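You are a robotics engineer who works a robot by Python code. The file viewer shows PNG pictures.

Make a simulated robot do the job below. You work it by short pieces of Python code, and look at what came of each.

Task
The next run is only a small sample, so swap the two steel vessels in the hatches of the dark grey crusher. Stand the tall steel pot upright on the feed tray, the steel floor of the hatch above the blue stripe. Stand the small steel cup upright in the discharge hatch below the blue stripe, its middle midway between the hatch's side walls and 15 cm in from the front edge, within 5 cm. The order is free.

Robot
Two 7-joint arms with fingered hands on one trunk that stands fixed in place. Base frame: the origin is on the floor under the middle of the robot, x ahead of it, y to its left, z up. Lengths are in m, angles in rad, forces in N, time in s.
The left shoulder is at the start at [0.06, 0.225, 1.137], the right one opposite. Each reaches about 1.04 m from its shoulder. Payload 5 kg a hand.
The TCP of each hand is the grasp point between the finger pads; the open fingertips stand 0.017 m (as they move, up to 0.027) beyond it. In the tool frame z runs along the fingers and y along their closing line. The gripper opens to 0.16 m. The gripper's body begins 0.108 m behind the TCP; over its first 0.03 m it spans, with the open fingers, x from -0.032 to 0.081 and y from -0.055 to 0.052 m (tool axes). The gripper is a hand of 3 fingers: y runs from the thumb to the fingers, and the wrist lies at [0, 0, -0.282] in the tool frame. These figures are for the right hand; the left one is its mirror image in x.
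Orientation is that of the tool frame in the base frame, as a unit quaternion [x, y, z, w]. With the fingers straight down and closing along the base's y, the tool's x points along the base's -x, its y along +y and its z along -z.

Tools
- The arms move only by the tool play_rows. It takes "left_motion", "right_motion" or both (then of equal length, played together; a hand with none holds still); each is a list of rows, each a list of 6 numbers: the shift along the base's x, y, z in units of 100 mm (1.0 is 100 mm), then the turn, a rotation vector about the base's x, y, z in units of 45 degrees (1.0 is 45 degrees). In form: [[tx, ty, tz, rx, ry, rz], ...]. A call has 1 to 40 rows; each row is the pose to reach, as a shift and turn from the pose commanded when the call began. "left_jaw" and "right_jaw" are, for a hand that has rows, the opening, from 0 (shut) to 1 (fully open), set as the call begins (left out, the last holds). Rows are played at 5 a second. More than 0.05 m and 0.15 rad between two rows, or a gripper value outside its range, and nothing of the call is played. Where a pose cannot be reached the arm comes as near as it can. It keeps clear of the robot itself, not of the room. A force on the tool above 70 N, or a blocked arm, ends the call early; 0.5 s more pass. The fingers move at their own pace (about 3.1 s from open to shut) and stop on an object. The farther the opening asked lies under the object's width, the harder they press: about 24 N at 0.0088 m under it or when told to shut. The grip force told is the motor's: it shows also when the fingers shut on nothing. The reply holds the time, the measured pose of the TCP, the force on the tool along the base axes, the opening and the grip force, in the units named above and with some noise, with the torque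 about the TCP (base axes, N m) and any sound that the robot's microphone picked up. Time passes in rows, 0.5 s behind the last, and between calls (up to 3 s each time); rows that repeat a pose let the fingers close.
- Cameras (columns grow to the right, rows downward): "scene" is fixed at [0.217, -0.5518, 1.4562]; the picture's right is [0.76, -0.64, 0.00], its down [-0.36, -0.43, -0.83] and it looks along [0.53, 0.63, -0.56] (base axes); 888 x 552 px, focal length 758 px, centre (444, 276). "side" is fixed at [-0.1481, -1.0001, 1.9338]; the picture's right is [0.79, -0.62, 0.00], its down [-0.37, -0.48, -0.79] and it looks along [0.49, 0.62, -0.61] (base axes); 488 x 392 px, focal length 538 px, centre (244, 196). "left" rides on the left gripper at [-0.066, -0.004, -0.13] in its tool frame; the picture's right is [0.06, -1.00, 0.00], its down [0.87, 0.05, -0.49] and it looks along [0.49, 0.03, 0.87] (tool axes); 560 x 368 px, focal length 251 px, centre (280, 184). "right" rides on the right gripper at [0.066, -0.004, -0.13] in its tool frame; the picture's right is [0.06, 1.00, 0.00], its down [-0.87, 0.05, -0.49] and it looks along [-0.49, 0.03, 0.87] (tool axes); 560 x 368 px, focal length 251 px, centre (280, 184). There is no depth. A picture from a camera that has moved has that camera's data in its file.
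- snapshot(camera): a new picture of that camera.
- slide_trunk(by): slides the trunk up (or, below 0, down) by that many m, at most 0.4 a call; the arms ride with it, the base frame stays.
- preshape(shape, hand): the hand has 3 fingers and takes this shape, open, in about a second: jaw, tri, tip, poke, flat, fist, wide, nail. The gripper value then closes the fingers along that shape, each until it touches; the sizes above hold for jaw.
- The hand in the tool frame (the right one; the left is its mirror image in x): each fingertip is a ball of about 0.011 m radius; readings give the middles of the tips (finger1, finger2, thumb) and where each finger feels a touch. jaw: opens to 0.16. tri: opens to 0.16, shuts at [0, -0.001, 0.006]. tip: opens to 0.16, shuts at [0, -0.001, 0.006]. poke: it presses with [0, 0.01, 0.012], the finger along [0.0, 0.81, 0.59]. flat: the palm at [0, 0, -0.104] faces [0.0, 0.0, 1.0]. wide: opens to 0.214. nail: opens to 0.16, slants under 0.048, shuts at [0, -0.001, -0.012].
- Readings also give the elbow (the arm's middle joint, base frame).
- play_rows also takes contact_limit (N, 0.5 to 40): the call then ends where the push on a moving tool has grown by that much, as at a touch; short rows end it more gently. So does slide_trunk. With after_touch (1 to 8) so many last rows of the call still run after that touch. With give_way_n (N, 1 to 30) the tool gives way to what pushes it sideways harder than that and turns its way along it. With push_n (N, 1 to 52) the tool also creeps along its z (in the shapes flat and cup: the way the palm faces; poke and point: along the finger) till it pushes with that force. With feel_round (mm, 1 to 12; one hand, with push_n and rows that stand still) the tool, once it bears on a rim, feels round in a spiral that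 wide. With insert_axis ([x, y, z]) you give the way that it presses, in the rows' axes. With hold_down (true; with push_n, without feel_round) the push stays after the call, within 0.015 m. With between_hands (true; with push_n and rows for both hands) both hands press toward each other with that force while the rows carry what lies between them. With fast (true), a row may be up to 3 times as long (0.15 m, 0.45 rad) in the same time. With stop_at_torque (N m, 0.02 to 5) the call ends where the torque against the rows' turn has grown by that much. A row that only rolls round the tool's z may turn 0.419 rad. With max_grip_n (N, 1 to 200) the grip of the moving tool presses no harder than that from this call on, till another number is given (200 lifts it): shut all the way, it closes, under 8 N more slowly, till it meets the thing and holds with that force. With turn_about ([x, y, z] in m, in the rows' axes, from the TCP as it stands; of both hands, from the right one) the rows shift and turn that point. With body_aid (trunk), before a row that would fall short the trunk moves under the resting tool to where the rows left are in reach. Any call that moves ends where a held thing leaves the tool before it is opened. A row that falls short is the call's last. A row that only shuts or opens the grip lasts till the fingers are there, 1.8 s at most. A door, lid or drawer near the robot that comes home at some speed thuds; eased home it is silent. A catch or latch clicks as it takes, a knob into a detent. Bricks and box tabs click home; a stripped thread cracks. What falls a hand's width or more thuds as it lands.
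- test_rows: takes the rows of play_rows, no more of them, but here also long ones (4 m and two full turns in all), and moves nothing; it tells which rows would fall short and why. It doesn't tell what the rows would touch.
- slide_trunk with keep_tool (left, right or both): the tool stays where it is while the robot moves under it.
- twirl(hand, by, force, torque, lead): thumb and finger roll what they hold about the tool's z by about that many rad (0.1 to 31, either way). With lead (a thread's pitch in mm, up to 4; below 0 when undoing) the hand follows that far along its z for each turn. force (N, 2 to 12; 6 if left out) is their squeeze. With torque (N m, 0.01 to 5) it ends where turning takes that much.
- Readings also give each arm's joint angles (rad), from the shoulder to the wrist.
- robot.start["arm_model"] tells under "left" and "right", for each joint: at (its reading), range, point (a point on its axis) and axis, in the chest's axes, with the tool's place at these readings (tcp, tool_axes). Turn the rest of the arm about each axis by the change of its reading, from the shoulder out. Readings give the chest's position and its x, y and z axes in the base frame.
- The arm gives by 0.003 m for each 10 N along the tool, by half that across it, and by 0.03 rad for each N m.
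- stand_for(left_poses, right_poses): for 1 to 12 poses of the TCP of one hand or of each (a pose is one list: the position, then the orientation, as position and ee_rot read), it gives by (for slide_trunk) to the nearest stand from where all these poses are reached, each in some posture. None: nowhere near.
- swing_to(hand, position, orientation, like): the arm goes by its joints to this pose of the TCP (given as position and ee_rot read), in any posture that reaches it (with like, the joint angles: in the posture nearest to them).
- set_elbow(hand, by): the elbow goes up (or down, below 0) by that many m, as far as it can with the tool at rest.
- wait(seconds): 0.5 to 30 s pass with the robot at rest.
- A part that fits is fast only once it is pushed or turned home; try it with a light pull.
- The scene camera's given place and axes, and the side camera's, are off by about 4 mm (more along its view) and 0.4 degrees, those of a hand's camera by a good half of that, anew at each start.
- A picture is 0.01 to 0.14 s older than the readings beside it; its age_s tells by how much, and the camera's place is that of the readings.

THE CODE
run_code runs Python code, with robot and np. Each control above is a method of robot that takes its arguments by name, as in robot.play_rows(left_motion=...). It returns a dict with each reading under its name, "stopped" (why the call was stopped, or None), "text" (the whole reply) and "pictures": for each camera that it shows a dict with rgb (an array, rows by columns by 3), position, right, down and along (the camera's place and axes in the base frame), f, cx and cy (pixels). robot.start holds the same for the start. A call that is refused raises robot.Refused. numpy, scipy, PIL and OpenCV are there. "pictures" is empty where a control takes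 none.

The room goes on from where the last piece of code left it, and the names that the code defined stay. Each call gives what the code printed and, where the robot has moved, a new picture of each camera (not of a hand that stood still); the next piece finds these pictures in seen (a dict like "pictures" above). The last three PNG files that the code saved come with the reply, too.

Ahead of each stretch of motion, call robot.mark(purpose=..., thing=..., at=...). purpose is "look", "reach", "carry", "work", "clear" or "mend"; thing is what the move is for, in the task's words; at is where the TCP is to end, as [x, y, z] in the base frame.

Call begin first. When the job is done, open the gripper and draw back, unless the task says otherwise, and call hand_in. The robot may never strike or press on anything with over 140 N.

Request:
begin()

```text
The code runs in /workdir/runs/start0.
clock: 0.0
left_position: [0.53, 0.2776, 1.144]
left_ee_rot: [0.0, 1.0, -0.002, -0.002]
left_ft_force: [-0.6, 0.4, 0.4]
left_ft_torque: [0.0, 0.0, 0.01]
left_opening: 0.1595
left_finger_force: 0.1
left_shape: jaw
left_fingertips: [[-0.0147, 0.0917, 0.0058], [0.0148, 0.0912, 0.0059], [0.0002, -0.0922, 0.0055]]
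left_joint angles: [-0.14, 0.23, -0.04, 1.73, -0.785, 1.47, 1.375]
left_elbow: [0.1878, 0.3401, 1.5019]
right_position: [0.4945, -0.1949, 1.1989]
right_ee_rot: [0.001, 1.0, 0.0, -0.002]
right_ft_force: [-0.2, 0.4, -0.2]
right_ft_torque: [0.0, -0.02, 0.05]
right_opening: 0.16
right_finger_force: 0.0
right_shape: jaw
right_fingertips: [[0.0151, 0.0901, 0.007], [-0.0149, 0.09, 0.0071], [-0.0001, -0.0931, 0.005]]
right_joint angles: [-0.126, 0.183, 0.222, 1.726, -0.869, 1.644, -1.618]
right_elbow: [0.173, -0.3379, 1.5071]
trunk travel left (down, up): [-0.525, 0.065]
chest position: [0.0011, 0.0007, 1.1425]
chest axes: [[1.0, 0.0002, -0.0012], [-0.0002, 1.0, -0.0017], [0.0012, 0.0017, 1.0]]
at 0 s; pictures: scene, right, left, side
```

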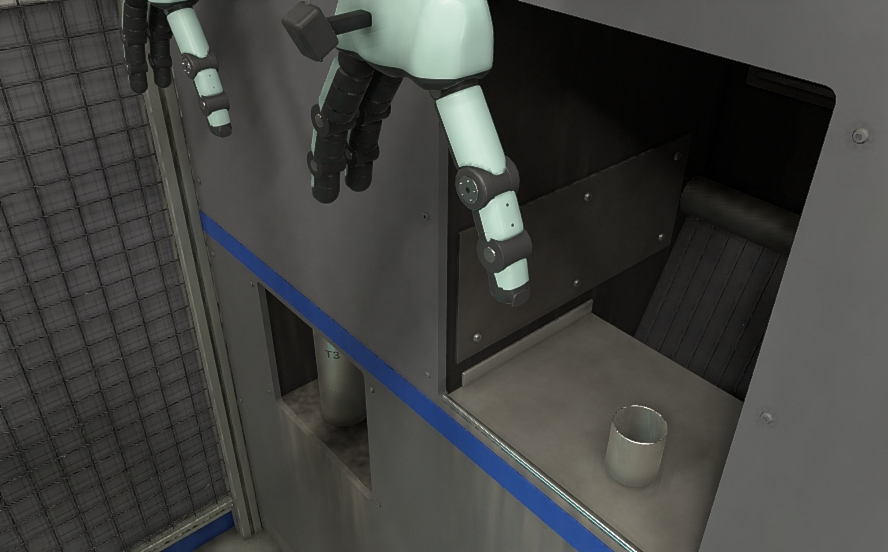

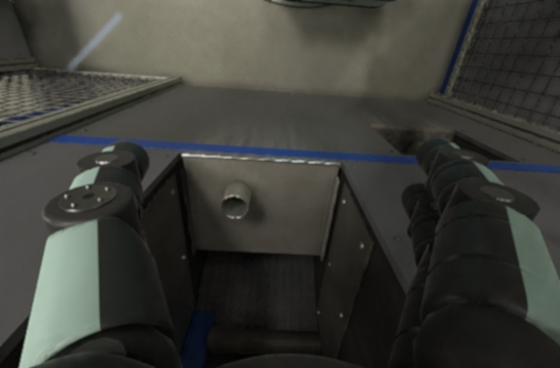

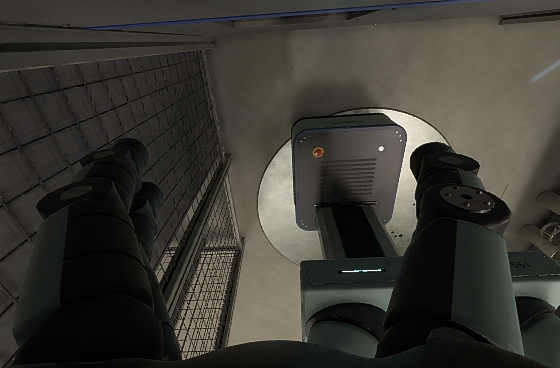

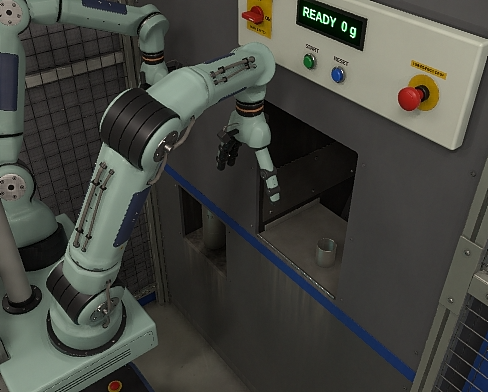

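```python
from PIL import Image
import cv2
S=robot.start
print(S.keys())
for k,p in S['pictures'].items():
    print(k,{a:(np.round(b,4).tolist() if a!='rgb' else b.shape) for a,b in p.items()})
print(S['arm_model'])
def crop(p,box,name,s=4,gamma=1.0):
    x0,y0,x1,y1=box
    im=p['rgb'][y0:y1,x0:x1].astype(float)/255
    im=(im**gamma*255).clip(0,255).astype(np.uint8)
    im=cv2.resize(im,None,fx=s,fy=s,interpolation=cv2.INTER_CUBIC)
    Image.fromarray(im).save(name)
P0=S['pictures']
crop(P0['scene'],(180,200,460,552),'a.png',3,0.6)
crop(P0['scene'],(420,200,800,552),'b.png',3,0.7)
crop(P0['side'],(140,60,420,392),'c.png',3,0.6)
```

```text
dict_keys(['stopped', 'text', 'clock', 'left_position', 'left_ee_rot', 'left_ft_force', 'left_ft_torque', 'left_opening', 'left_finger_force', 'left_shape', 'left_fingertips', 'left_joint angles', 'left_elbow', 'right_position', 'right_ee_rot', 'right_ft_force', 'right_ft_torque', 'right_opening', 'right_finger_force', 'right_shape', 'right_fingertips', 'right_joint angles', 'right_elbow', 'trunk travel left (down, up)', 'chest position', 'chest axes', 'pictures', 'arm_model'])
scene {'position': [0.217, -0.5518, 1.4562], 'right': [0.7642, -0.6449, 0.0], 'down': [-0.3611, -0.4279, -0.8285], 'along': [0.5343, 0.6332, -0.56], 'f': 758.3, 'cx': 444.0, 'cy': 276.0, 'age_s': 0.05, 'rgb': (552, 888, 3)}
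right {'position': [0.4289, -0.1989, 1.3277], 'right': [-0.0614, 0.9981, -0.0018], 'down': [0.8693, 0.0544, 0.4913], 'along': [0.4904, 0.0286, -0.871], 'f': 250.6, 'cx': 280.0, 'cy': 184.0, 'age_s': 0.029, 'rgb': (368, 560, 3)}
left {'position': [0.5958, 0.273, 1.2731], 'right': [-0.0621, -0.9981, 0.001], 'down': [-0.8684, 0.0545, 0.493], 'along': [-0.4921, 0.0297, -0.8701], 'f': 250.6, 'cx': 280.0, 'cy': 184.0, 'age_s': 0.049, 'rgb': (368, 560, 3)}
side {'position': [-0.1481, -1.0001, 1.9338], 'right': [0.7869, -0.6171, 0.0], 'down': [-0.3749, -0.478, -0.7944], 'along': [0.4902, 0.625, -0.6075], 'f': 538.5, 'cx': 244.0, 'cy': 196.0, 'age_s': 0.027, 'rgb': (392, 488, 3)}
{'left': {'at': [-0.1398, 0.23003, -0.04032, 1.73014, -0.78453, 1.46992, 1.3748], 'range': [[-2.25147, 2.25147], [-1.46608, 2.05949], [-2.56563, 2.56563], [0.03491, 2.56563], [-2.86234, 2.86234], [-2.86234, 2.86234], [-3.00197, 3.00197]], 'point': [[0.0588, 0.1647, -0.1649], [0.0587, 0.2229, -0.0044], [0.0857, 0.2594, 0.1072], [0.1866, 0.3379, 0.3606], [0.3054, 0.3244, 0.3584], [0.5267, 0.2731, 0.2803], [0.5268, 0.2732, 0.2103]], 'axis': [[-0.0011, 0.3413, 0.94], [0.1397, 0.9308, -0.3379], [-0.2246, -0.3025, -0.9263], [0.1008, 0.9383, -0.3309], [-0.9213, 0.2135, 0.3249], [-0.1693, 0.8482, 0.5018], [-0.0014, -0.0022, 1.0]], 'slides': [False, False, False, False, False, False, False], 'tcp': [0.5271, 0.2737, -0.0014], 'tool_axes': [[-1.0, 0.0001, -0.0014], [0.0001, 1.0, 0.0022], [0.0014, 0.0022, -1.0]]}, 'right': {'at': [-0.12601, 0.18378, 0.22078, 1.72578, -0.8683, 1.64393, -1.61862], 'range': [[-2.25147, 2.25147], [-1.46608, 2.05949], [-2.56563, 2.56563], [0.03491, 2.56563], [-2.86234, 2.86234], [-2.86234, 2.86234], [-3.00197, 3.00197]], 'point': [[0.0588, -0.1679, -0.1655], [0.0587, -0.2267, -0.0052], [0.0804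, -0.2649, 0.107], [0.167, -0.3393, 0.3669], [0.2795, -0.3014, 0.3806], [0.4923, -0.1998, 0.3342], [0.4923, -0.1995, 0.2642]], 'axis': [[0.0011, 0.3445, -0.9388], [-0.1261, 0.9314, 0.3416], [0.1801, -0.3171, 0.9311], [-0.3368, 0.8695, 0.3613], [0.8853, 0.4231, -0.1931], [0.0424, 0.8665, -0.4974], [0.0012, 0.0031, -1.0]], 'slides': [False, False, False, False, False, False, False], 'tcp': [0.4926, -0.1989, 0.0525], 'tool_axes': [[-1.0, 0.0005, -0.0012], [0.0005, 1.0, 0.0031], [0.0012, 0.0031, -1.0]]}}
at 0 s; pictures: a.png, b.png, c.png
```

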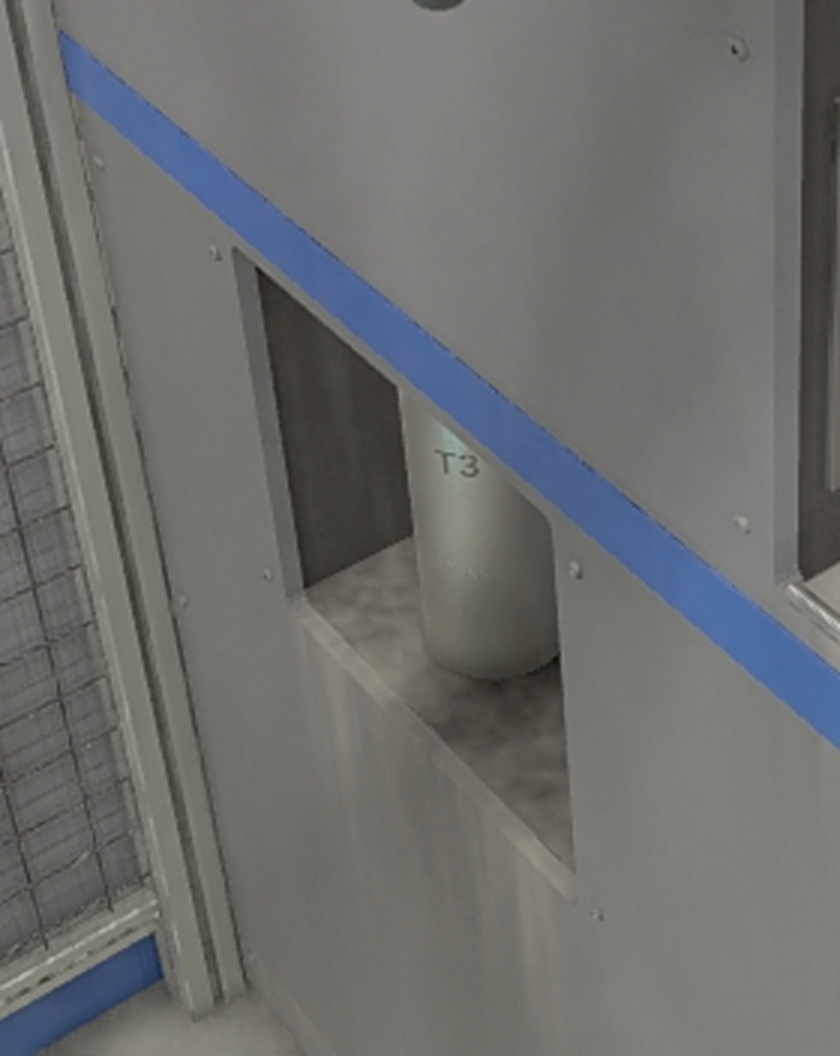

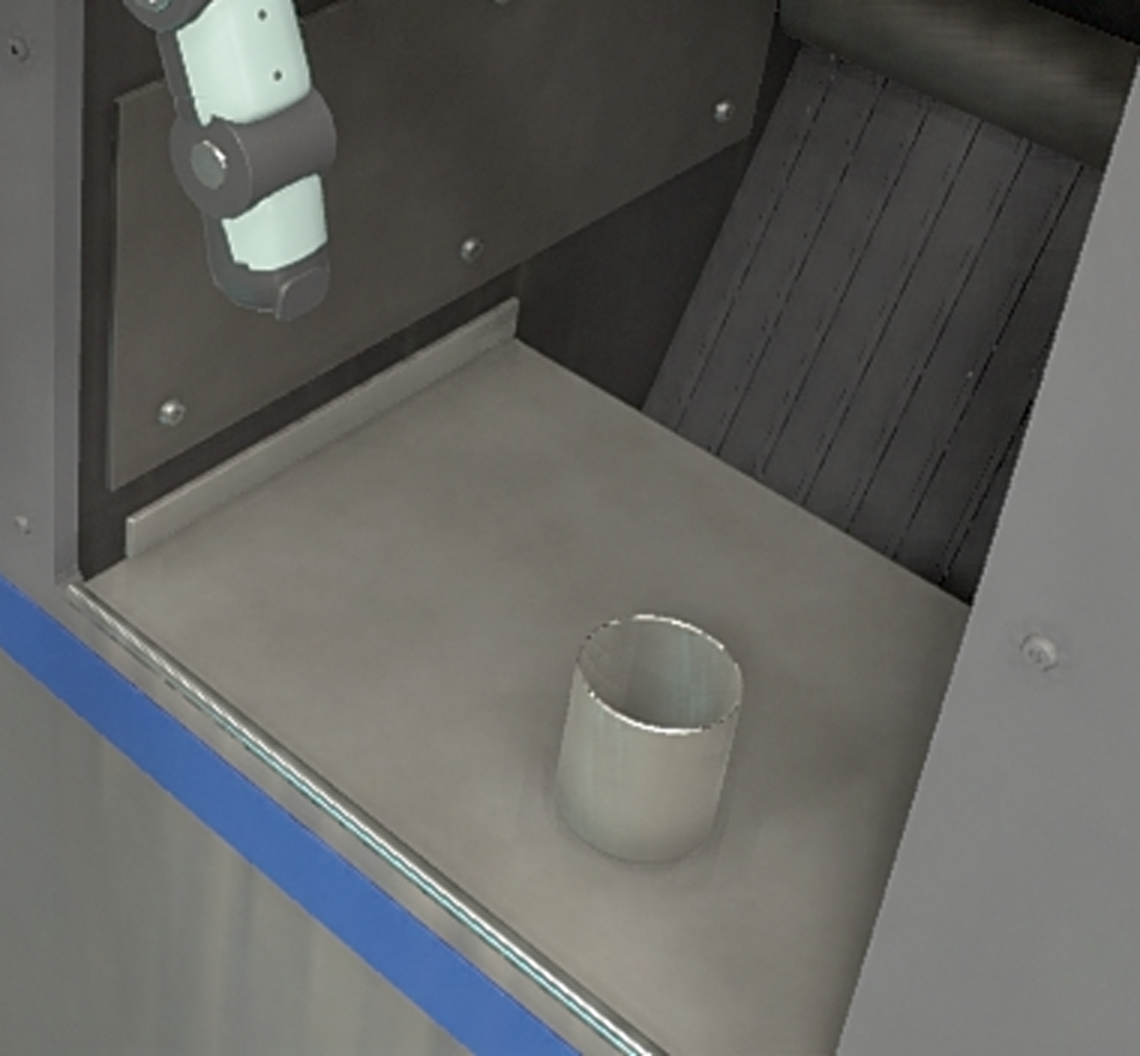

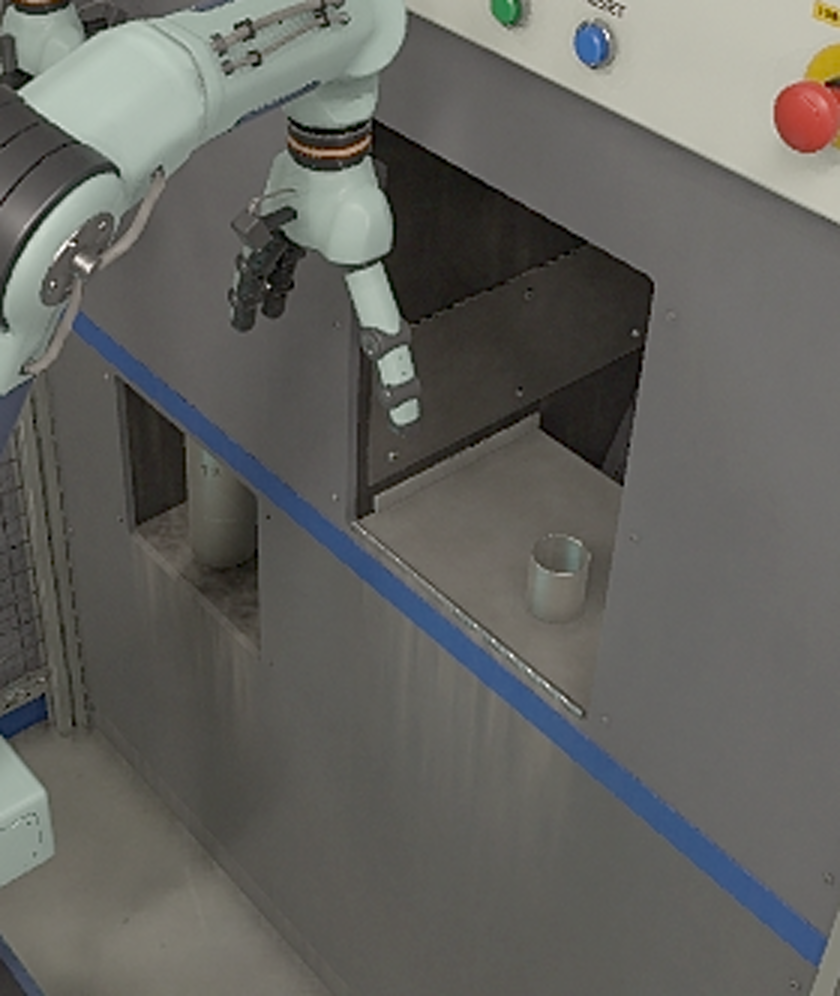

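```python
crop(P0['right'],(140,100,540,368),'a.png',3,0.6)
crop(P0['left'],(0,0,560,120),'b.png',3,0.6)
crop(P0['side'],(0,0,488,392),'c.png',3,0.7)
def ray(p,u,v):
    d=np.array(p['along'])+np.array(p['right'])*(u-p['cx'])/p['f']+np.array(p['down'])*(v-p['cy'])/p['f']
    return np.array(p['position']),d/np.linalg.norm(d)
def tri(*obs):
    A=np.zeros((3,3));b=np.zeros(3)
    for p,u,v in obs:
        o,d=ray(p,u,v);M=np.eye(3)-np.outer(d,d);A+=M;b+=M@o
    X=np.linalg.solve(A,b)
    return np.round(X,4),[np.round(proj(p,X)-np.array([u,v]),1).tolist() for p,u,v in obs]
def proj(p,X):
    d=np.array(X)-np.array(p['position'])
    z=d@np.array(p['along'])
    return np.array([p['cx']+p['f']*(d@np.array(p['right']))/z,p['cy']+p['f']*(d@np.array(p['down']))/z])
def hit(p,u,v,n,c):
    o,d=ray(p,u,v);n=np.array(n,float)
    return o+d*(c-o@n)/(d@n)
sc,sd,rc,lc=P0['scene'],P0['side'],P0['right'],P0['left']
print('feed LB',tri((sc,443,394.5),(sd,257.5,233.5),(rc,341,163)))
print('feed RB',tri((sd,334.5,298.5),(rc,181,153)))
print('feed RT',tri((sc,836,92),(sd,358,153)))
print('tray back L',tri((sc,592,312.5),(sd,320,202),(rc,321,256)))
print('cup rim',tri((sc,639.5,424.5),(sd,326.5,244.5),(rc,235,208)))
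print('dis LT',tri((sc,257.5,282),(sd,178.5,184.5)))
print('dis LB',tri((sc,276,400),(sd,183.5,238)))
print('dis RT',tri((sc,364,372),(sd,226,224.5)))
print('dis RB',tri((sc,372,501),(sd,227,279)))
```

```text
feed LB (array([ 0.6361, -0.0605,  0.8558]), [[4.0, -0.2], [-1.2, -0.0], [0.3, -0.5]])
feed RB (array([ 0.6357, -0.3881,  0.8547]), [[0.0, 0.0], [-0.0, -0.0]])
feed RT (array([ 0.6488, -0.3813,  1.3031]), [[1.1, 1.7], [-0.2, -0.4]])
tray back L (array([ 0.8975, -0.063 ,  0.8521]), [[5.6, -2.3], [-1.0, -0.0], [0.7, -2.0]])
cup rim (array([ 0.7142, -0.2691,  0.9188]), [[5.5, -1.3], [-0.6, -0.4], [0.9, -2.0]])
dis LT (array([0.5995, 0.322 , 0.8314]), [[0.8, -2.1], [-0.3, 1.0]])
dis LB (array([0.579 , 0.2831, 0.6301]), [[0.4, 1.7], [-0.2, -0.7]])
dis RT (array([ 0.5464, -0.0296,  0.9186]), [[0.2, 0.7], [-0.0, -0.2]])
dis RB (array([0.5951, 0.0468, 0.6004]), [[2.6, 1.3], [-1.0, -0.5]])
at 0 s; pictures: a.png, b.png, c.png
```

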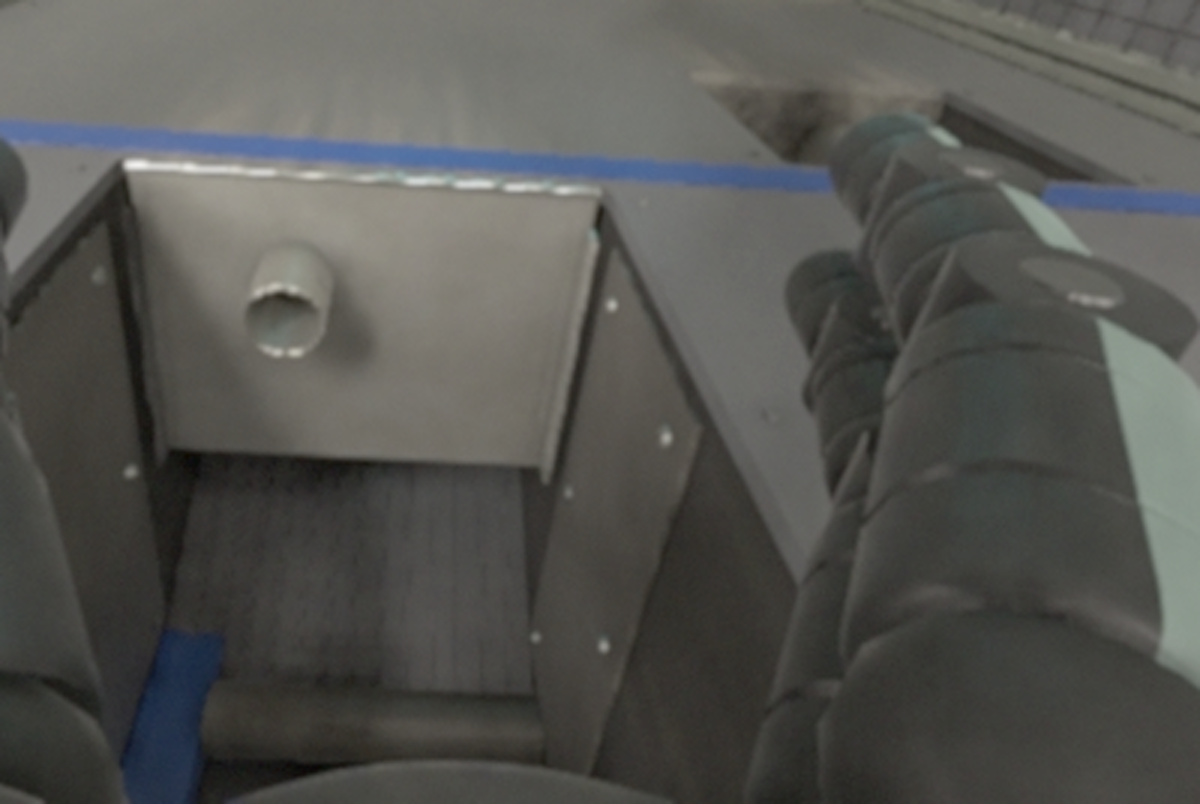

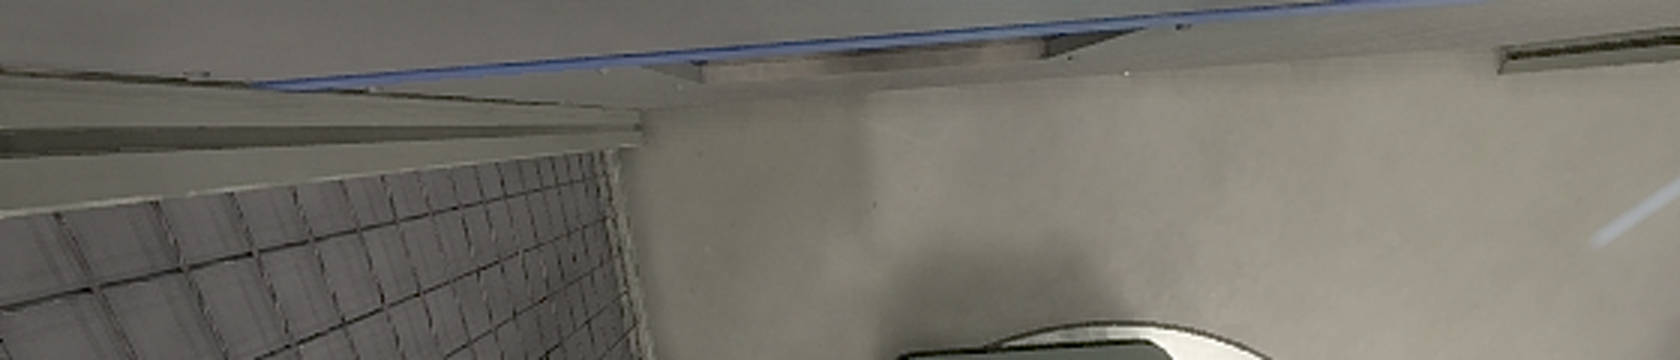

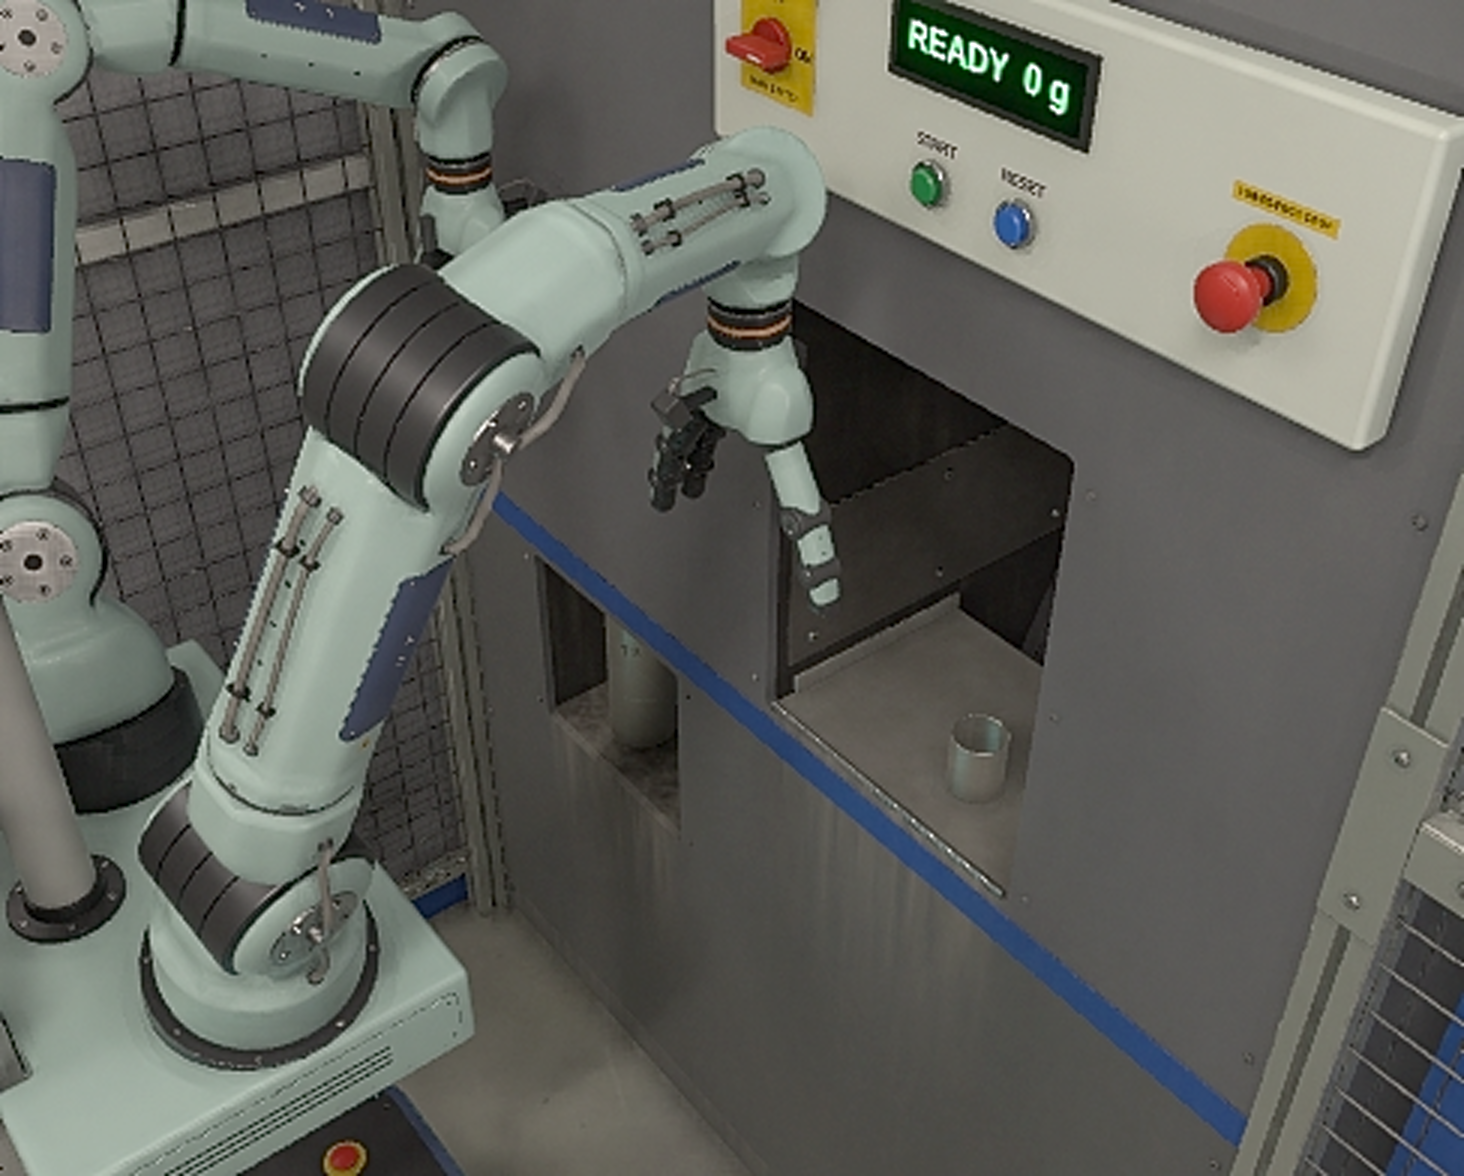

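```python
np.set_printoptions(precision=4,suppress=True)
print('dis LB',tri((sc,276,400),(sd,183.5,238),(rc,453.5,131),(lc,234,27.5)))
print('dis RB',tri((sc,372,501),(sd,227,279),(rc,370,124),(lc,348,19.3)))
print('dis LT',tri((sc,257.5,282),(sd,178.5,184.5),(lc,214,22)))
print('dis RT',tri((sc,364,372),(sd,226,224.5),(lc,384,9.7)))
for x in (0.625,0.635):
  print(x)
  for n,(u,v) in dict(LT=(257.5,282),LB=(276,400),RT=(364,372),RB=(372,501),fLB=(440,394.5),fRT=(836,92),stripeTop=(199,210),stripebot=(204,231)).items():
    print(' sc',n,hit(sc,u,v,(1,0,0),x))
  for n,(u,v) in dict(LT=(178.5,184.5),LB=(183.5,238),RT=(226,224.5),RB=(227,279),fLB=(257,233),fRT=(358,153),fRB=(335,299)).items():
    print(' sd',n,hit(sd,u,v,(1,0,0),x))
for z in (0.8,0.82):
    print([hit(lc,u,v,(0,0,1),z) for u,v in [(85,29.5),(280,15),(460,1.5)]])
print([hit(lc,u,v,(0,0,1),0) for u,v in [(290,30.5),(375,24.5),(450,19.5)]])
print([hit(rc,u,v,(0,0,1),0) for u,v in [(185,84),(430,99)]])
```

```text
dis LB (array([0.636 , 0.3868, 0.5247]), [[6.7, -0.1], [-0.5, -0.5], [2.2, -3.0], [-0.1, -0.5]])
dis RB (array([0.6341, 0.1015, 0.5278]), [[4.8, -2.7], [-1.0, 0.1], [-0.3, -1.6], [-0.5, 0.1]])
dis LT (array([0.6288, 0.3786, 0.7875]), [[3.7, -1.4], [-1.0, 0.5], [-0.0, 1.5]])
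dis RT (array([0.6328, 0.101 , 0.7835]), [[2.6, -0.2], [-1.8, 0.3], [1.1, -1.7]])
0.625
 sc LT [0.625  0.3847 0.7832]
 sc LB [0.625  0.3898 0.5287]
 sc RT [0.625  0.0953 0.7913]
 sc RB [0.625  0.1011 0.529 ]
 sc fLB [ 0.625  -0.0612  0.8625]
 sc fRT [ 0.625  -0.3899  1.3122]
 sc stripeTop [0.625  0.5728 0.8318]
 sc stripebot [0.625  0.5697 0.7921]
 sd LT [0.625  0.3642 0.7995]
 sd LB [0.625  0.3634 0.5446]
 sd RT [0.625  0.0799 0.8029]
 sd RB [0.625  0.0826 0.5492]
 sd fLB [ 0.625 -0.077  0.875]
 sd fRT [ 0.625  -0.4006  1.3213]
 sd fRB [ 0.625  -0.3983  0.8691]
0.635
 sc LT [0.635  0.4076 0.7668]
 sc LB [0.635  0.4129 0.506 ]
 sc RT [0.635  0.1112 0.775 ]
 sc RB [0.635  0.1171 0.5063]
 sc fLB [ 0.635  -0.0492  0.848 ]
 sc fRT [ 0.635  -0.3859  1.3087]
 sc stripeTop [0.635  0.6004 0.8165]
 sc stripebot [0.635  0.5971 0.7759]
 sd LT [0.635  0.3818 0.7848]
 sd LB [0.635  0.381  0.5266]
 sd RT [0.635  0.0939 0.7883]
 sd RB [0.635  0.0966 0.5313]
 sd fLB [ 0.635  -0.065   0.8613]
 sd fRT [ 0.635  -0.3928  1.3134]
 sd fRB [ 0.635  -0.3905  0.8554]
[array([0.6327, 0.5842, 0.8   ]), array([0.6326, 0.2702, 0.8   ]), array([ 0.6327, -0.007 ,  0.8   ])]
[array([0.6311, 0.571 , 0.82  ]), array([0.631 , 0.2703, 0.82  ]), array([0.6311, 0.0049, 0.82  ])]
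[array([0.6364, 0.2257, 0.    ]), array([ 0.6357, -0.1394,  0.    ]), array([ 0.634, -0.456,  0.   ])]
[array([ 0.6366, -0.6614,  0.    ]), array([0.6319, 0.5777, 0.    ])]
at 0 s; pictures: none, as the robot has not moved
```

```python
from scipy.spatial.transform import Rotation as Rot
from scipy.optimize import least_squares
def grid(p,box,name,s=8,gamma=0.7,step=10,marks=()):
    x0,y0,x1,y1=box
    im=p['rgb'][y0:y1,x0:x1].astype(float)/255
    im=(im**gamma*255).clip(0,255).astype(np.uint8)
    im=cv2.resize(im,None,fx=s,fy=s,interpolation=cv2.INTER_CUBIC)
    for u in range((x0//step+1)*step,x1,step):
        X=int((u-x0)*s);cv2.line(im,(X,0),(X,8),(255,255,0),1);cv2.putText(im,str(u),(X-12,20),0,0.4,(255,255,0),1)
    for v in range((y0//step+1)*step,y1,step):
        Y=int((v-y0)*s);cv2.line(im,(0,Y),(8,Y),(255,255,0),1);cv2.putText(im,str(v),(10,Y+4),0,0.4,(255,255,0),1)
    for m in marks:
        cv2.circle(im,(int((m[0]-x0)*s),int((m[1]-y0)*s)),1,(255,0,0),-1)
    Image.fromarray(im).save(name)
    return im
def tips(r,h):
    R=Rot.from_quat(r[h+'_ee_rot']);return np.array(r[h+'_position'])+R.apply(r[h+'_fingertips'])
mk=[proj(sc,t) for h in('left','right') for t in tips(S,h)]
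print(mk)
def circ(c,r,n=60): return [np.array(c)+r*np.array([np.cos(a),np.sin(a),0]) for a in np.linspace(0,2*np.pi,n)]
grid(sc,(100,40,560,330),'a.png',3,0.7,20,mk)
grid(sc,(240,270,400,520),'b.png',5,0.6,10)
grid(sc,(590,390,690,500),'c.png',8,0.8,10)
```

```text
[array([165.8237,  74.7006]), array([142.6562,  80.12  ]), array([223.1439, 121.393 ]), array([327.667 , 186.8473]), array([360.5761, 175.6221]), array([512.6856, 283.0042])]
at 0 s; pictures: a.png, b.png, c.png
```

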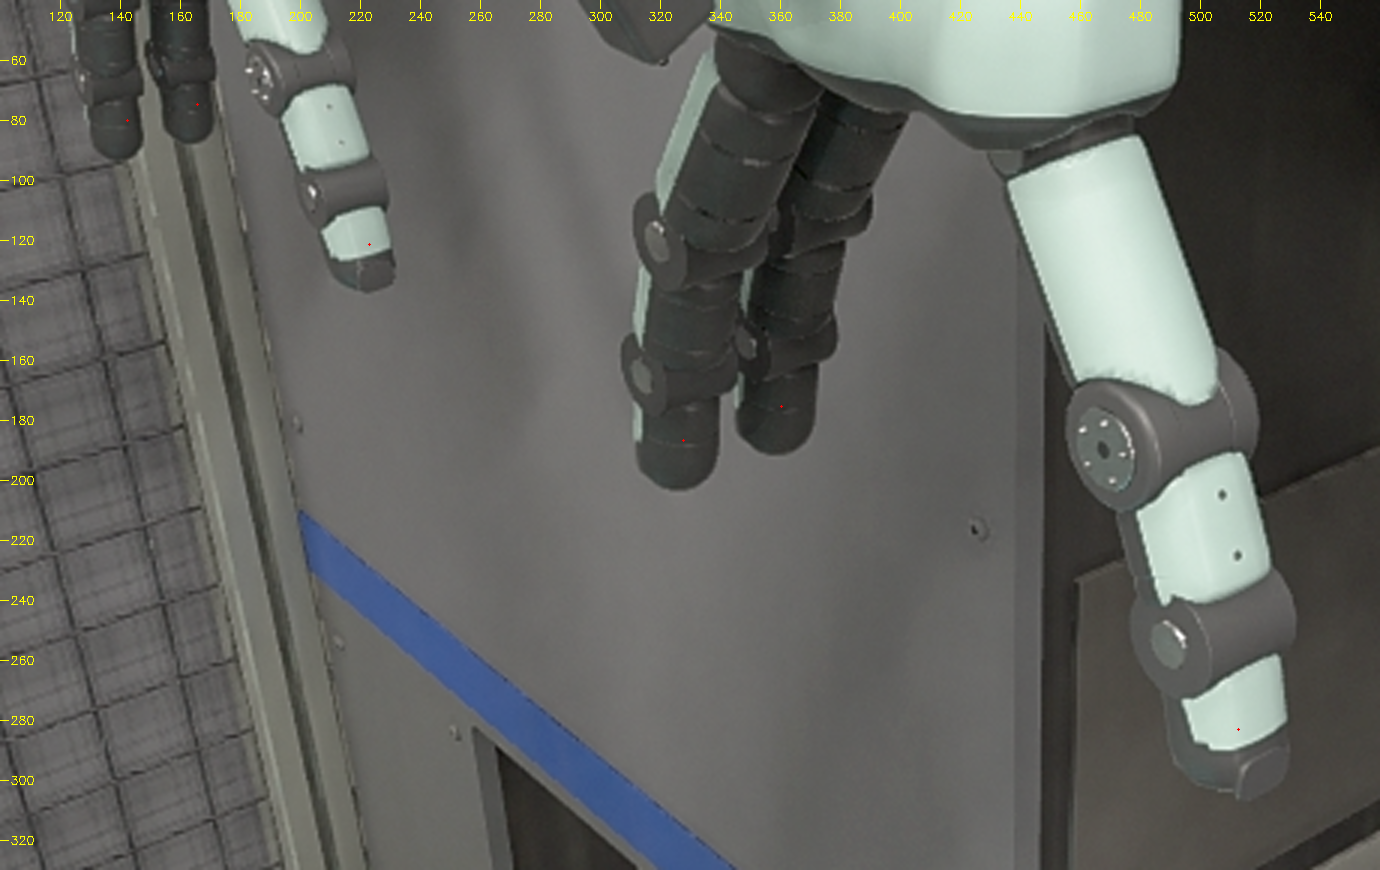

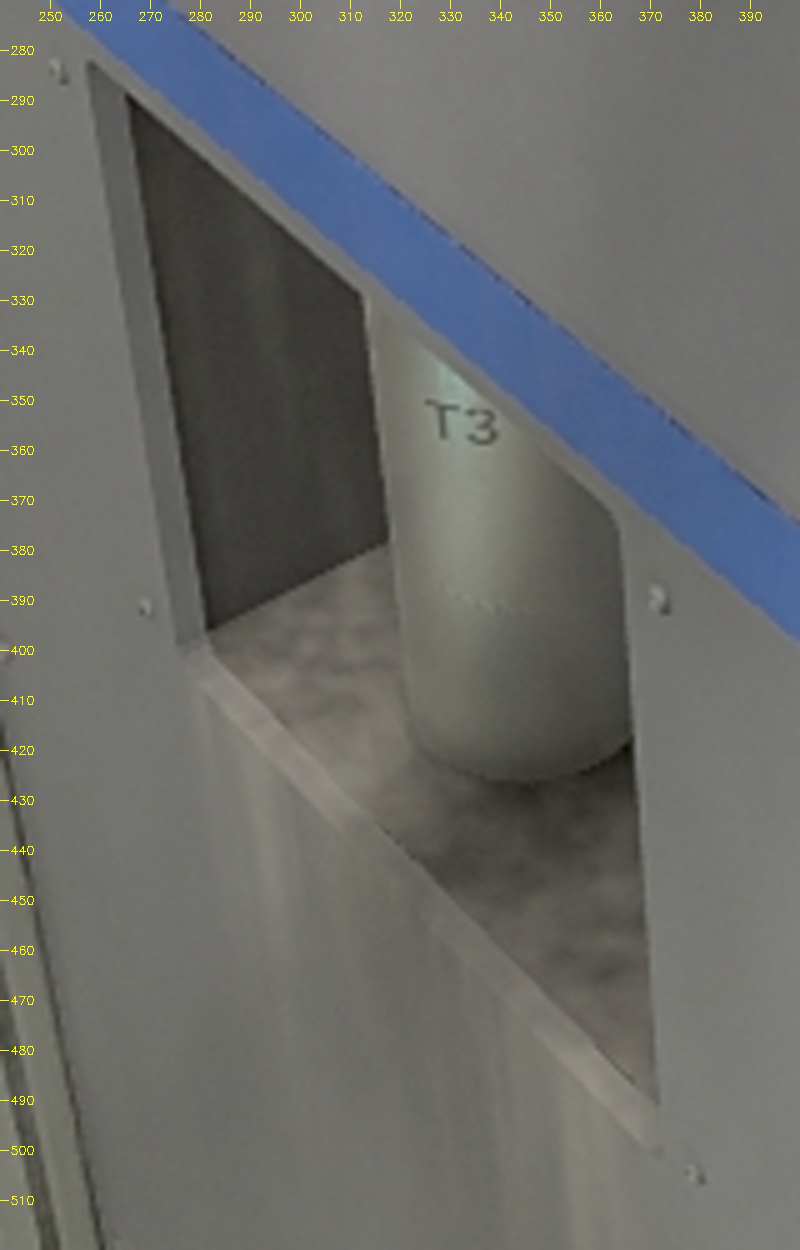

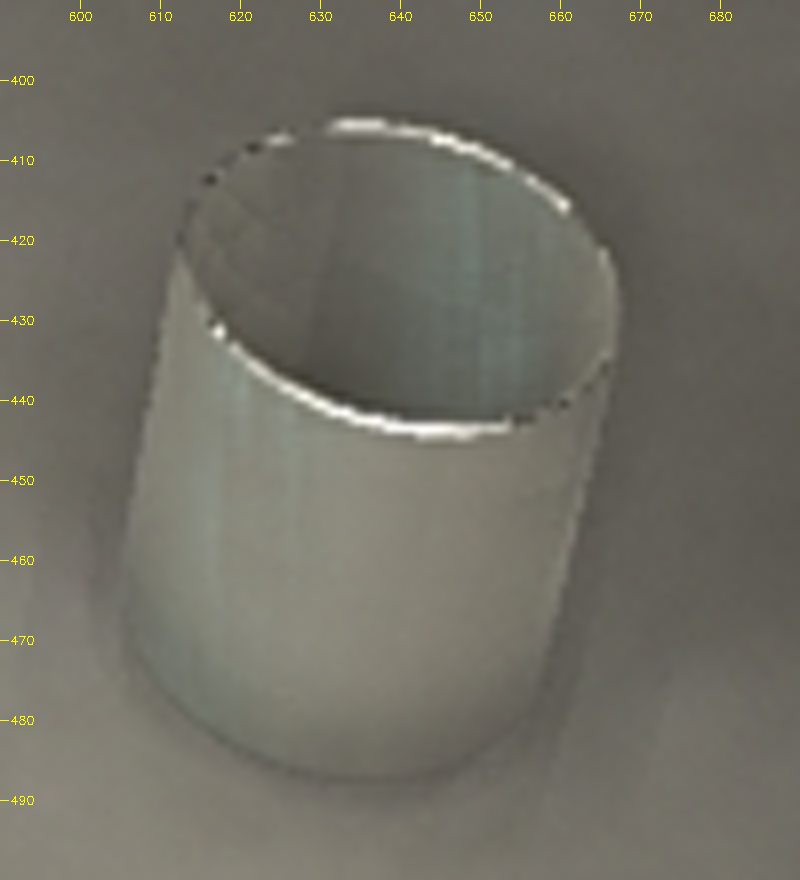

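```python
def adj(p,x):
    R=Rot.from_rotvec(x[3:6]);q=dict(p)
    q['position']=np.array(p['position'])+x[:3]
    for k in('right','down','along'):q[k]=R.apply(p[k])
    return q
cams=[sc,sd,rc,lc]
# params: X0,yL,yR,zB,zT (discharge), fL,fR,fB,fT, trayx, cup xyz
def pts(g):
    X0,yL,yR,zB,zT,fL,fR,fB,fT,tx,cx,cy,cz,ty=g
    return [((X0,yL,zB),[(0,275.5,400),(1,183.5,238),(2,453.5,131),(3,234,27.5)]),
    ((X0,yR,zB),[(0,371.5,502),(1,227,279),(2,370,124),(3,348,19.3)]),
    ((X0,yL,zT),[(0,257.3,281.7),(1,178.5,184.5),(3,214,22)]),
    ((X0,yR,zT),[(0,364,372),(1,226,224.5),(3,384,9.7)]),
    ((X0,fL,fB),[(0,439,395.5),(1,256.5,233.5),(2,341.5,162)]),
    ((X0,fR,fB),[(1,335,300),(2,180.5,152.5)]),
    ((X0,fR,fT),[(0,837,91),(1,358.5,153)]),
    ((tx,ty,fB),[(0,592,312.5),(1,320,202),(2,320,256)]),
    ((cx,cy,cz),[(0,640,424.7),(1,326.5,244.8),(2,235.3,207)])]
T=list(tips(S,'left'))+list(tips(S,'right'))
tipobs=[(0,162.7,78.5),(1,138.7,84.3),(3,325.7,189.7),(4,358.5,178.3)]
def res(x):
    C=[adj(c,x[6*i:6*i+6]) for i,c in enumerate(cams)];r=[]
    for X,ob in pts(x[24:]):
        for i,u,v in ob:r+=list((proj(C[i],X)-[u,v])/0.8)
    for i,u,v in tipobs:r+=list((proj(C[0],T[i])-[u,v])/1.2)
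    for i,s in enumerate([1,1,.6,.6]):r+=list(x[6*i:6*i+3]/(0.004*s))+list(x[6*i+3:6*i+6]/(0.006*s))
    return np.array(r)
x0=np.r_[np.zeros(24),[.633,.385,.1,.525,.785,-.06,-.39,.855,1.31,.897,.714,-.269,.919,-.063]]
o=least_squares(res,x0);print(o.cost,o.x[:24].reshape(4,6),o.x[24:])
CX=o.x[:24].reshape(4,6);G=o.x[24:]
scA,sdA,rcA,lcA=[adj(c,CX[i]) for i,c in enumerate(cams)]
def fitc(P):
    P=np.array(P)[:,:2];f=lambda c:np.linalg.norm(P-c[:2],axis=1)-c[2]
    return least_squares(f,np.r_[P.mean(0),.03]).x
print('cup rim',fitc([hit(scA,u,v,(0,0,1),G[12]) for u,v in [(635,405.5),(648,408),(660.5,415.5),(667,428),(660,440.5),(645,443.8),(630,440.5),(617.3,431.3),(612.3,420),(616,412.5)]]))
print('cup bot',fitc([hit(scA,u,v,(0,0,1),G[7]) for u,v in [(605.5,468),(610,476),(620,484),(635,487.8),(647,486),(655,480)]]))
print('pot bot',fitc([hit(scA,u,v,(0,0,1),G[3]) for u,v in [(321.5,412),(325,419),(333,424),(345,426.5),(357,424),(366,419)]]))
grid(sd,(170,175,240,290),'a.png',10,0.55,10)
```

```text
31.97574526071427 [[-0.0041  0.0003  0.001  -0.0008 -0.0081 -0.0066]
 [-0.001   0.0025 -0.0011 -0.     -0.0018  0.0021]
 [-0.0012  0.0002  0.0019  0.0002  0.0036  0.0053]
 [ 0.0026  0.0008  0.0044 -0.0016  0.0021  0.0008]] [ 0.6335  0.3826  0.1003  0.5322  0.7866 -0.0571 -0.3887  0.8564  1.3136
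  0.8948  0.714  -0.2686  0.9201 -0.0644]
cup rim [ 0.7146 -0.268   0.0263]
cup bot [ 0.716  -0.2676  0.0266]
pot bot [0.7188 0.2898 0.0442]
at 0 s; pictures: a.png
```

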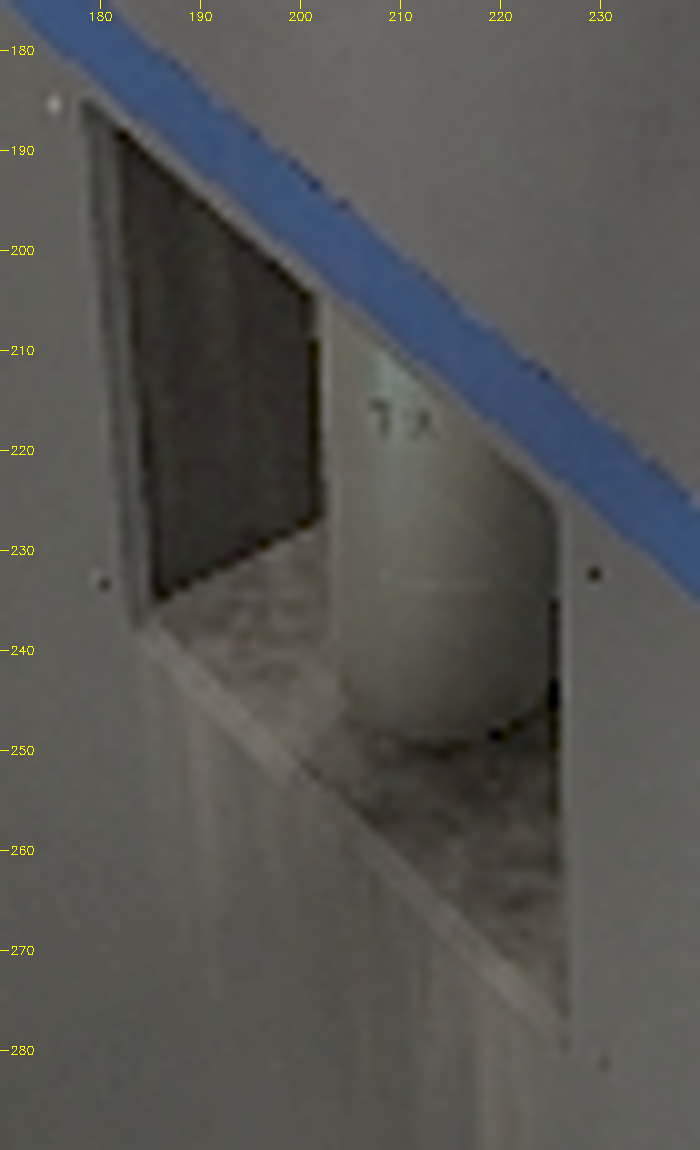

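```python
from scipy.spatial.transform import Slerp
Rdown=Rot.from_quat([0,1,0,0])
def ori(pitch,yaw=0):
    # pitch: deg below horizontal; yaw deg about z
    return Rot.from_euler('z',yaw,degrees=True)*Rot.from_euler('y',-(90-pitch),degrees=True)*Rdown
def pose(p,R): return list(map(float,p))+list(map(float,R.as_quat()))
cmdP=np.array(S['left_position']);cmdR=Rot.from_quat(S['left_ee_rot'])
def rows_of(poses,P=None,R=None):
    P=cmdP if P is None else P;R=cmdR if R is None else R
    return [list(map(float,np.r_[(np.array(p)-P)/0.1,(r*R.inv()).as_rotvec()/(np.pi/4)])) for p,r in poses]
st=[((0.56,0.29,0.65),ori(0)),((0.72,0.29,0.65),ori(0)),((0.55,0.29,0.67),ori(0)),((0.54,-0.16,1.0),ori(0)),((0.78,-0.16,0.98),ori(0)),((0.6,-0.2,0.98),ori(10)),((0.715,-0.268,0.895),ori(20)),((0.57,-0.268,0.93),ori(20)),((0.57,0.24,0.6),ori(20)),((0.783,0.24,0.572),ori(20))]
for i in range(len(st)):
    print(i,robot.stand_for(left_poses=[pose(*st[i])])['text'])
print(robot.stand_for(left_poses=[pose(*s) for s in st]))
print(robot.test_rows(left_motion=rows_of(st)))
```

```text
0 by: 0.0
1 by: -0.1
2 by: 0.0
3 by: 0.0
4 by: 0.0
5 by: 0.0
6 by: -0.1
7 by: 0.0
8 by: 0.0
9 by: -0.1
{'stopped': None, 'text': 'by: -0.1', 'by': -0.1, 'pictures': {}}
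{'stopped': None, 'text': 'left hand would fall short: row 1, 4 (row 1: joint 4 at its end (1 is at the shoulder); short by 0.247 m and 0.785 rad; another posture of the arm reaches the last pose; with body_aid the robot looks for a place from which the rows are in reach)\nleft fingertips at the last pose, as now bent (base frame): [[0.792, 0.33, 0.583], [0.782, 0.33, 0.555], [0.787, 0.147, 0.569]]', 'left hand would fall short': 'row 1, 4 (row 1: joint 4 at its end (1 is at the shoulder); short by 0.247 m and 0.785 rad; another posture of the arm reaches the last pose; with body_aid the robot looks for a place from which the rows are in reach)', 'left fingertips at the last pose, as now bent (base frame)': [[0.792, 0.33, 0.583], [0.782, 0.33, 0.555], [0.787, 0.147, 0.569]], 'pictures': {}}
at 0 s; pictures: scene, side
```

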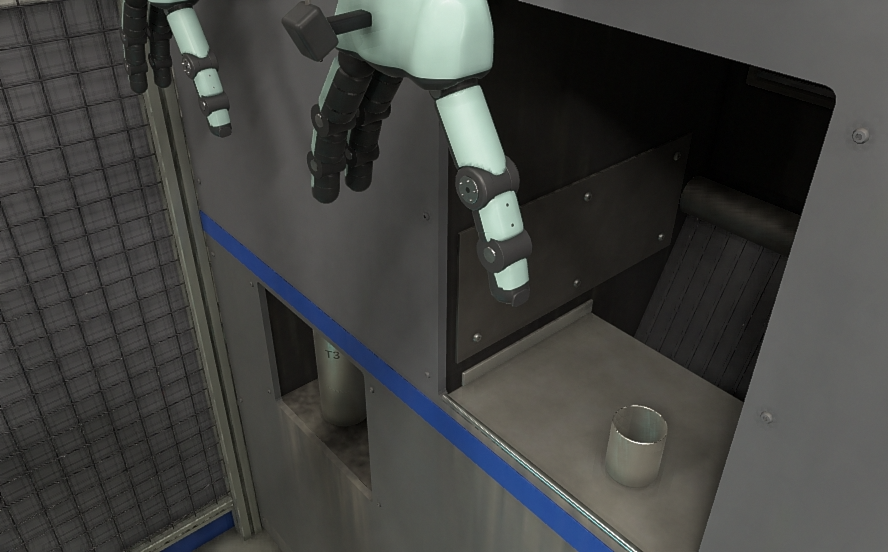

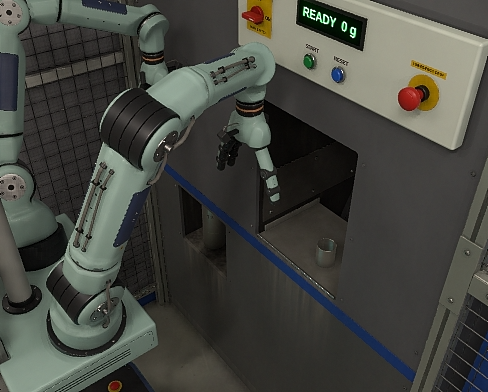

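```python
AM=S['arm_model']
def fk(q,h='left',chest=np.array(S['chest position']),CA=np.array(S['chest axes']).T):
    m=AM[h];R=np.eye(3);t=np.zeros(3);P=[]
    for i in range(7):
        p=np.array(m['point'][i]);a=np.array(m['axis'][i]);a=a/np.linalg.norm(a)
        P.append(R@p+t)
        Ri=Rot.from_rotvec(a*(q[i]-m['at'][i])).as_matrix()
        t=t+R@(p-Ri@p);R=R@Ri
    tcp=R@np.array(m['tcp'])+t;TR=R@np.array(m['tool_axes']).T
    return chest+CA@tcp,Rot.from_matrix(CA@TR),[chest+CA@p for p in P]
print(fk(S['left_joint angles']))
rng=np.array(AM['left']['range'])
def ik(p,R,q0,dz=0,h='left',w=0.01):
    ch=np.array(S['chest position'])+[0,0,dz]
    def f(q):
        a,b,_=fk(q,h,ch);return np.r_[(a-p)*3,(b*R.inv()).as_rotvec(),w*(q-q0)]
    o=least_squares(f,np.clip(q0,rng[:,0]+1e-3,rng[:,1]-1e-3),bounds=(rng[:,0],rng[:,1]))
    return o.x,np.abs(o.fun[:6]).max(),fk(o.x,h,ch)[2]
def interp(wps,dp=0.04,dr=0.12):
    out=[]
    for (p0,r0),(p1,r1) in zip(wps[:-1],wps[1:]):
        p0=np.array(p0);p1=np.array(p1)
        n=int(max(1,np.ceil(np.linalg.norm(p1-p0)/dp),np.ceil((r1*r0.inv()).magnitude()/dr)))
        sl=Slerp([0,1],Rot.concatenate([r0,r1]))
        out+=[(p0+(p1-p0)*k/n,sl(k/n)) for k in range(1,n+1)]
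    return out
def sim(wps,q,dz=0,every=3):
    q=np.array(q);ps=interp(wps)
    for i,(p,r) in enumerate(ps):
        q,e,P=ik(p,r,q,dz)
        if i%every==0 or i==len(ps)-1 or e>0.005:print(i,np.round(p,2),np.round(q,2),round(e,3),'el',np.round(P[3],2),'wr',np.round(P[5],2))
    return q
w=[(cmdP,cmdR),((0.54,0.29,0.8),ori(50)),((0.56,0.29,0.65),ori(10)),((0.72,0.29,0.65),ori(10))]
q=sim(w,S['left_joint angles'])
print(robot.test_rows(left_motion=rows_of(interp(w)))['text'])
```

```text
(array([0.5282, 0.2744, 1.1401]), Rotation.from_matrix(array([[-1.    ,  0.0002,  0.0006],
                            [ 0.0002,  1.    ,  0.0008],
                            [-0.0006,  0.0008, -1.    ]])), [array([0.0597, 0.1651, 0.9772]), array([0.0598, 0.2236, 1.1377]), array([0.0869, 0.2603, 1.2492]), array([0.188 , 0.3392, 1.5023]), array([0.3068, 0.3257, 1.5   ]), array([0.5281, 0.2742, 1.4218]), array([0.5281, 0.2742, 1.3518])])
0 [0.53 0.28 1.11] [-0.11  0.21 -0.05  1.85 -0.74  1.25  1.47] 0.0 el [0.18 0.34 1.5 ] wr [0.51 0.28 1.39]
3 [0.53 0.28 0.99] [-0.09  0.24 -0.15  2.21 -0.82  0.52  1.93] 0.0 el [0.19 0.35 1.5 ] wr [0.45 0.28 1.26]
6 [0.54 0.29 0.88] [-0.56  0.69 -0.89  2.43 -0.44 -0.52  2.17] 0.0 el [0.31 0.21 1.45] wr [0.39 0.29 1.12]
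9 [0.54 0.29 0.78] [-0.25  1.11 -0.68  2.45  0.16 -1.41  2.19] 0.0 el [0.43 0.21 1.3 ] wr [0.34 0.29 0.97]
12 [0.55 0.29 0.7 ] [ 0.17  1.43 -0.39  2.22  0.54 -2.16  2.25] 0.0 el [0.45 0.31 1.13] wr [0.29 0.29 0.81]
15 [0.6  0.29 0.65] [ 0.32  1.63 -0.31  1.86  0.55 -2.3   2.26] 0.0 el [0.43 0.33 1.03] wr [0.32 0.29 0.7 ]
18 [0.72 0.29 0.65] [ 0.14  1.64 -0.41  1.59  0.48 -1.86  2.21] 0.0 el [0.45 0.27 1.05] wr [0.44 0.29 0.7 ]
every row is in reach
left fingertips at the last pose, as now bent (base frame): [[0.727, 0.38, 0.663], [0.722, 0.38, 0.633], [0.724, 0.197, 0.648]]
at 0 s; pictures: scene, side
```

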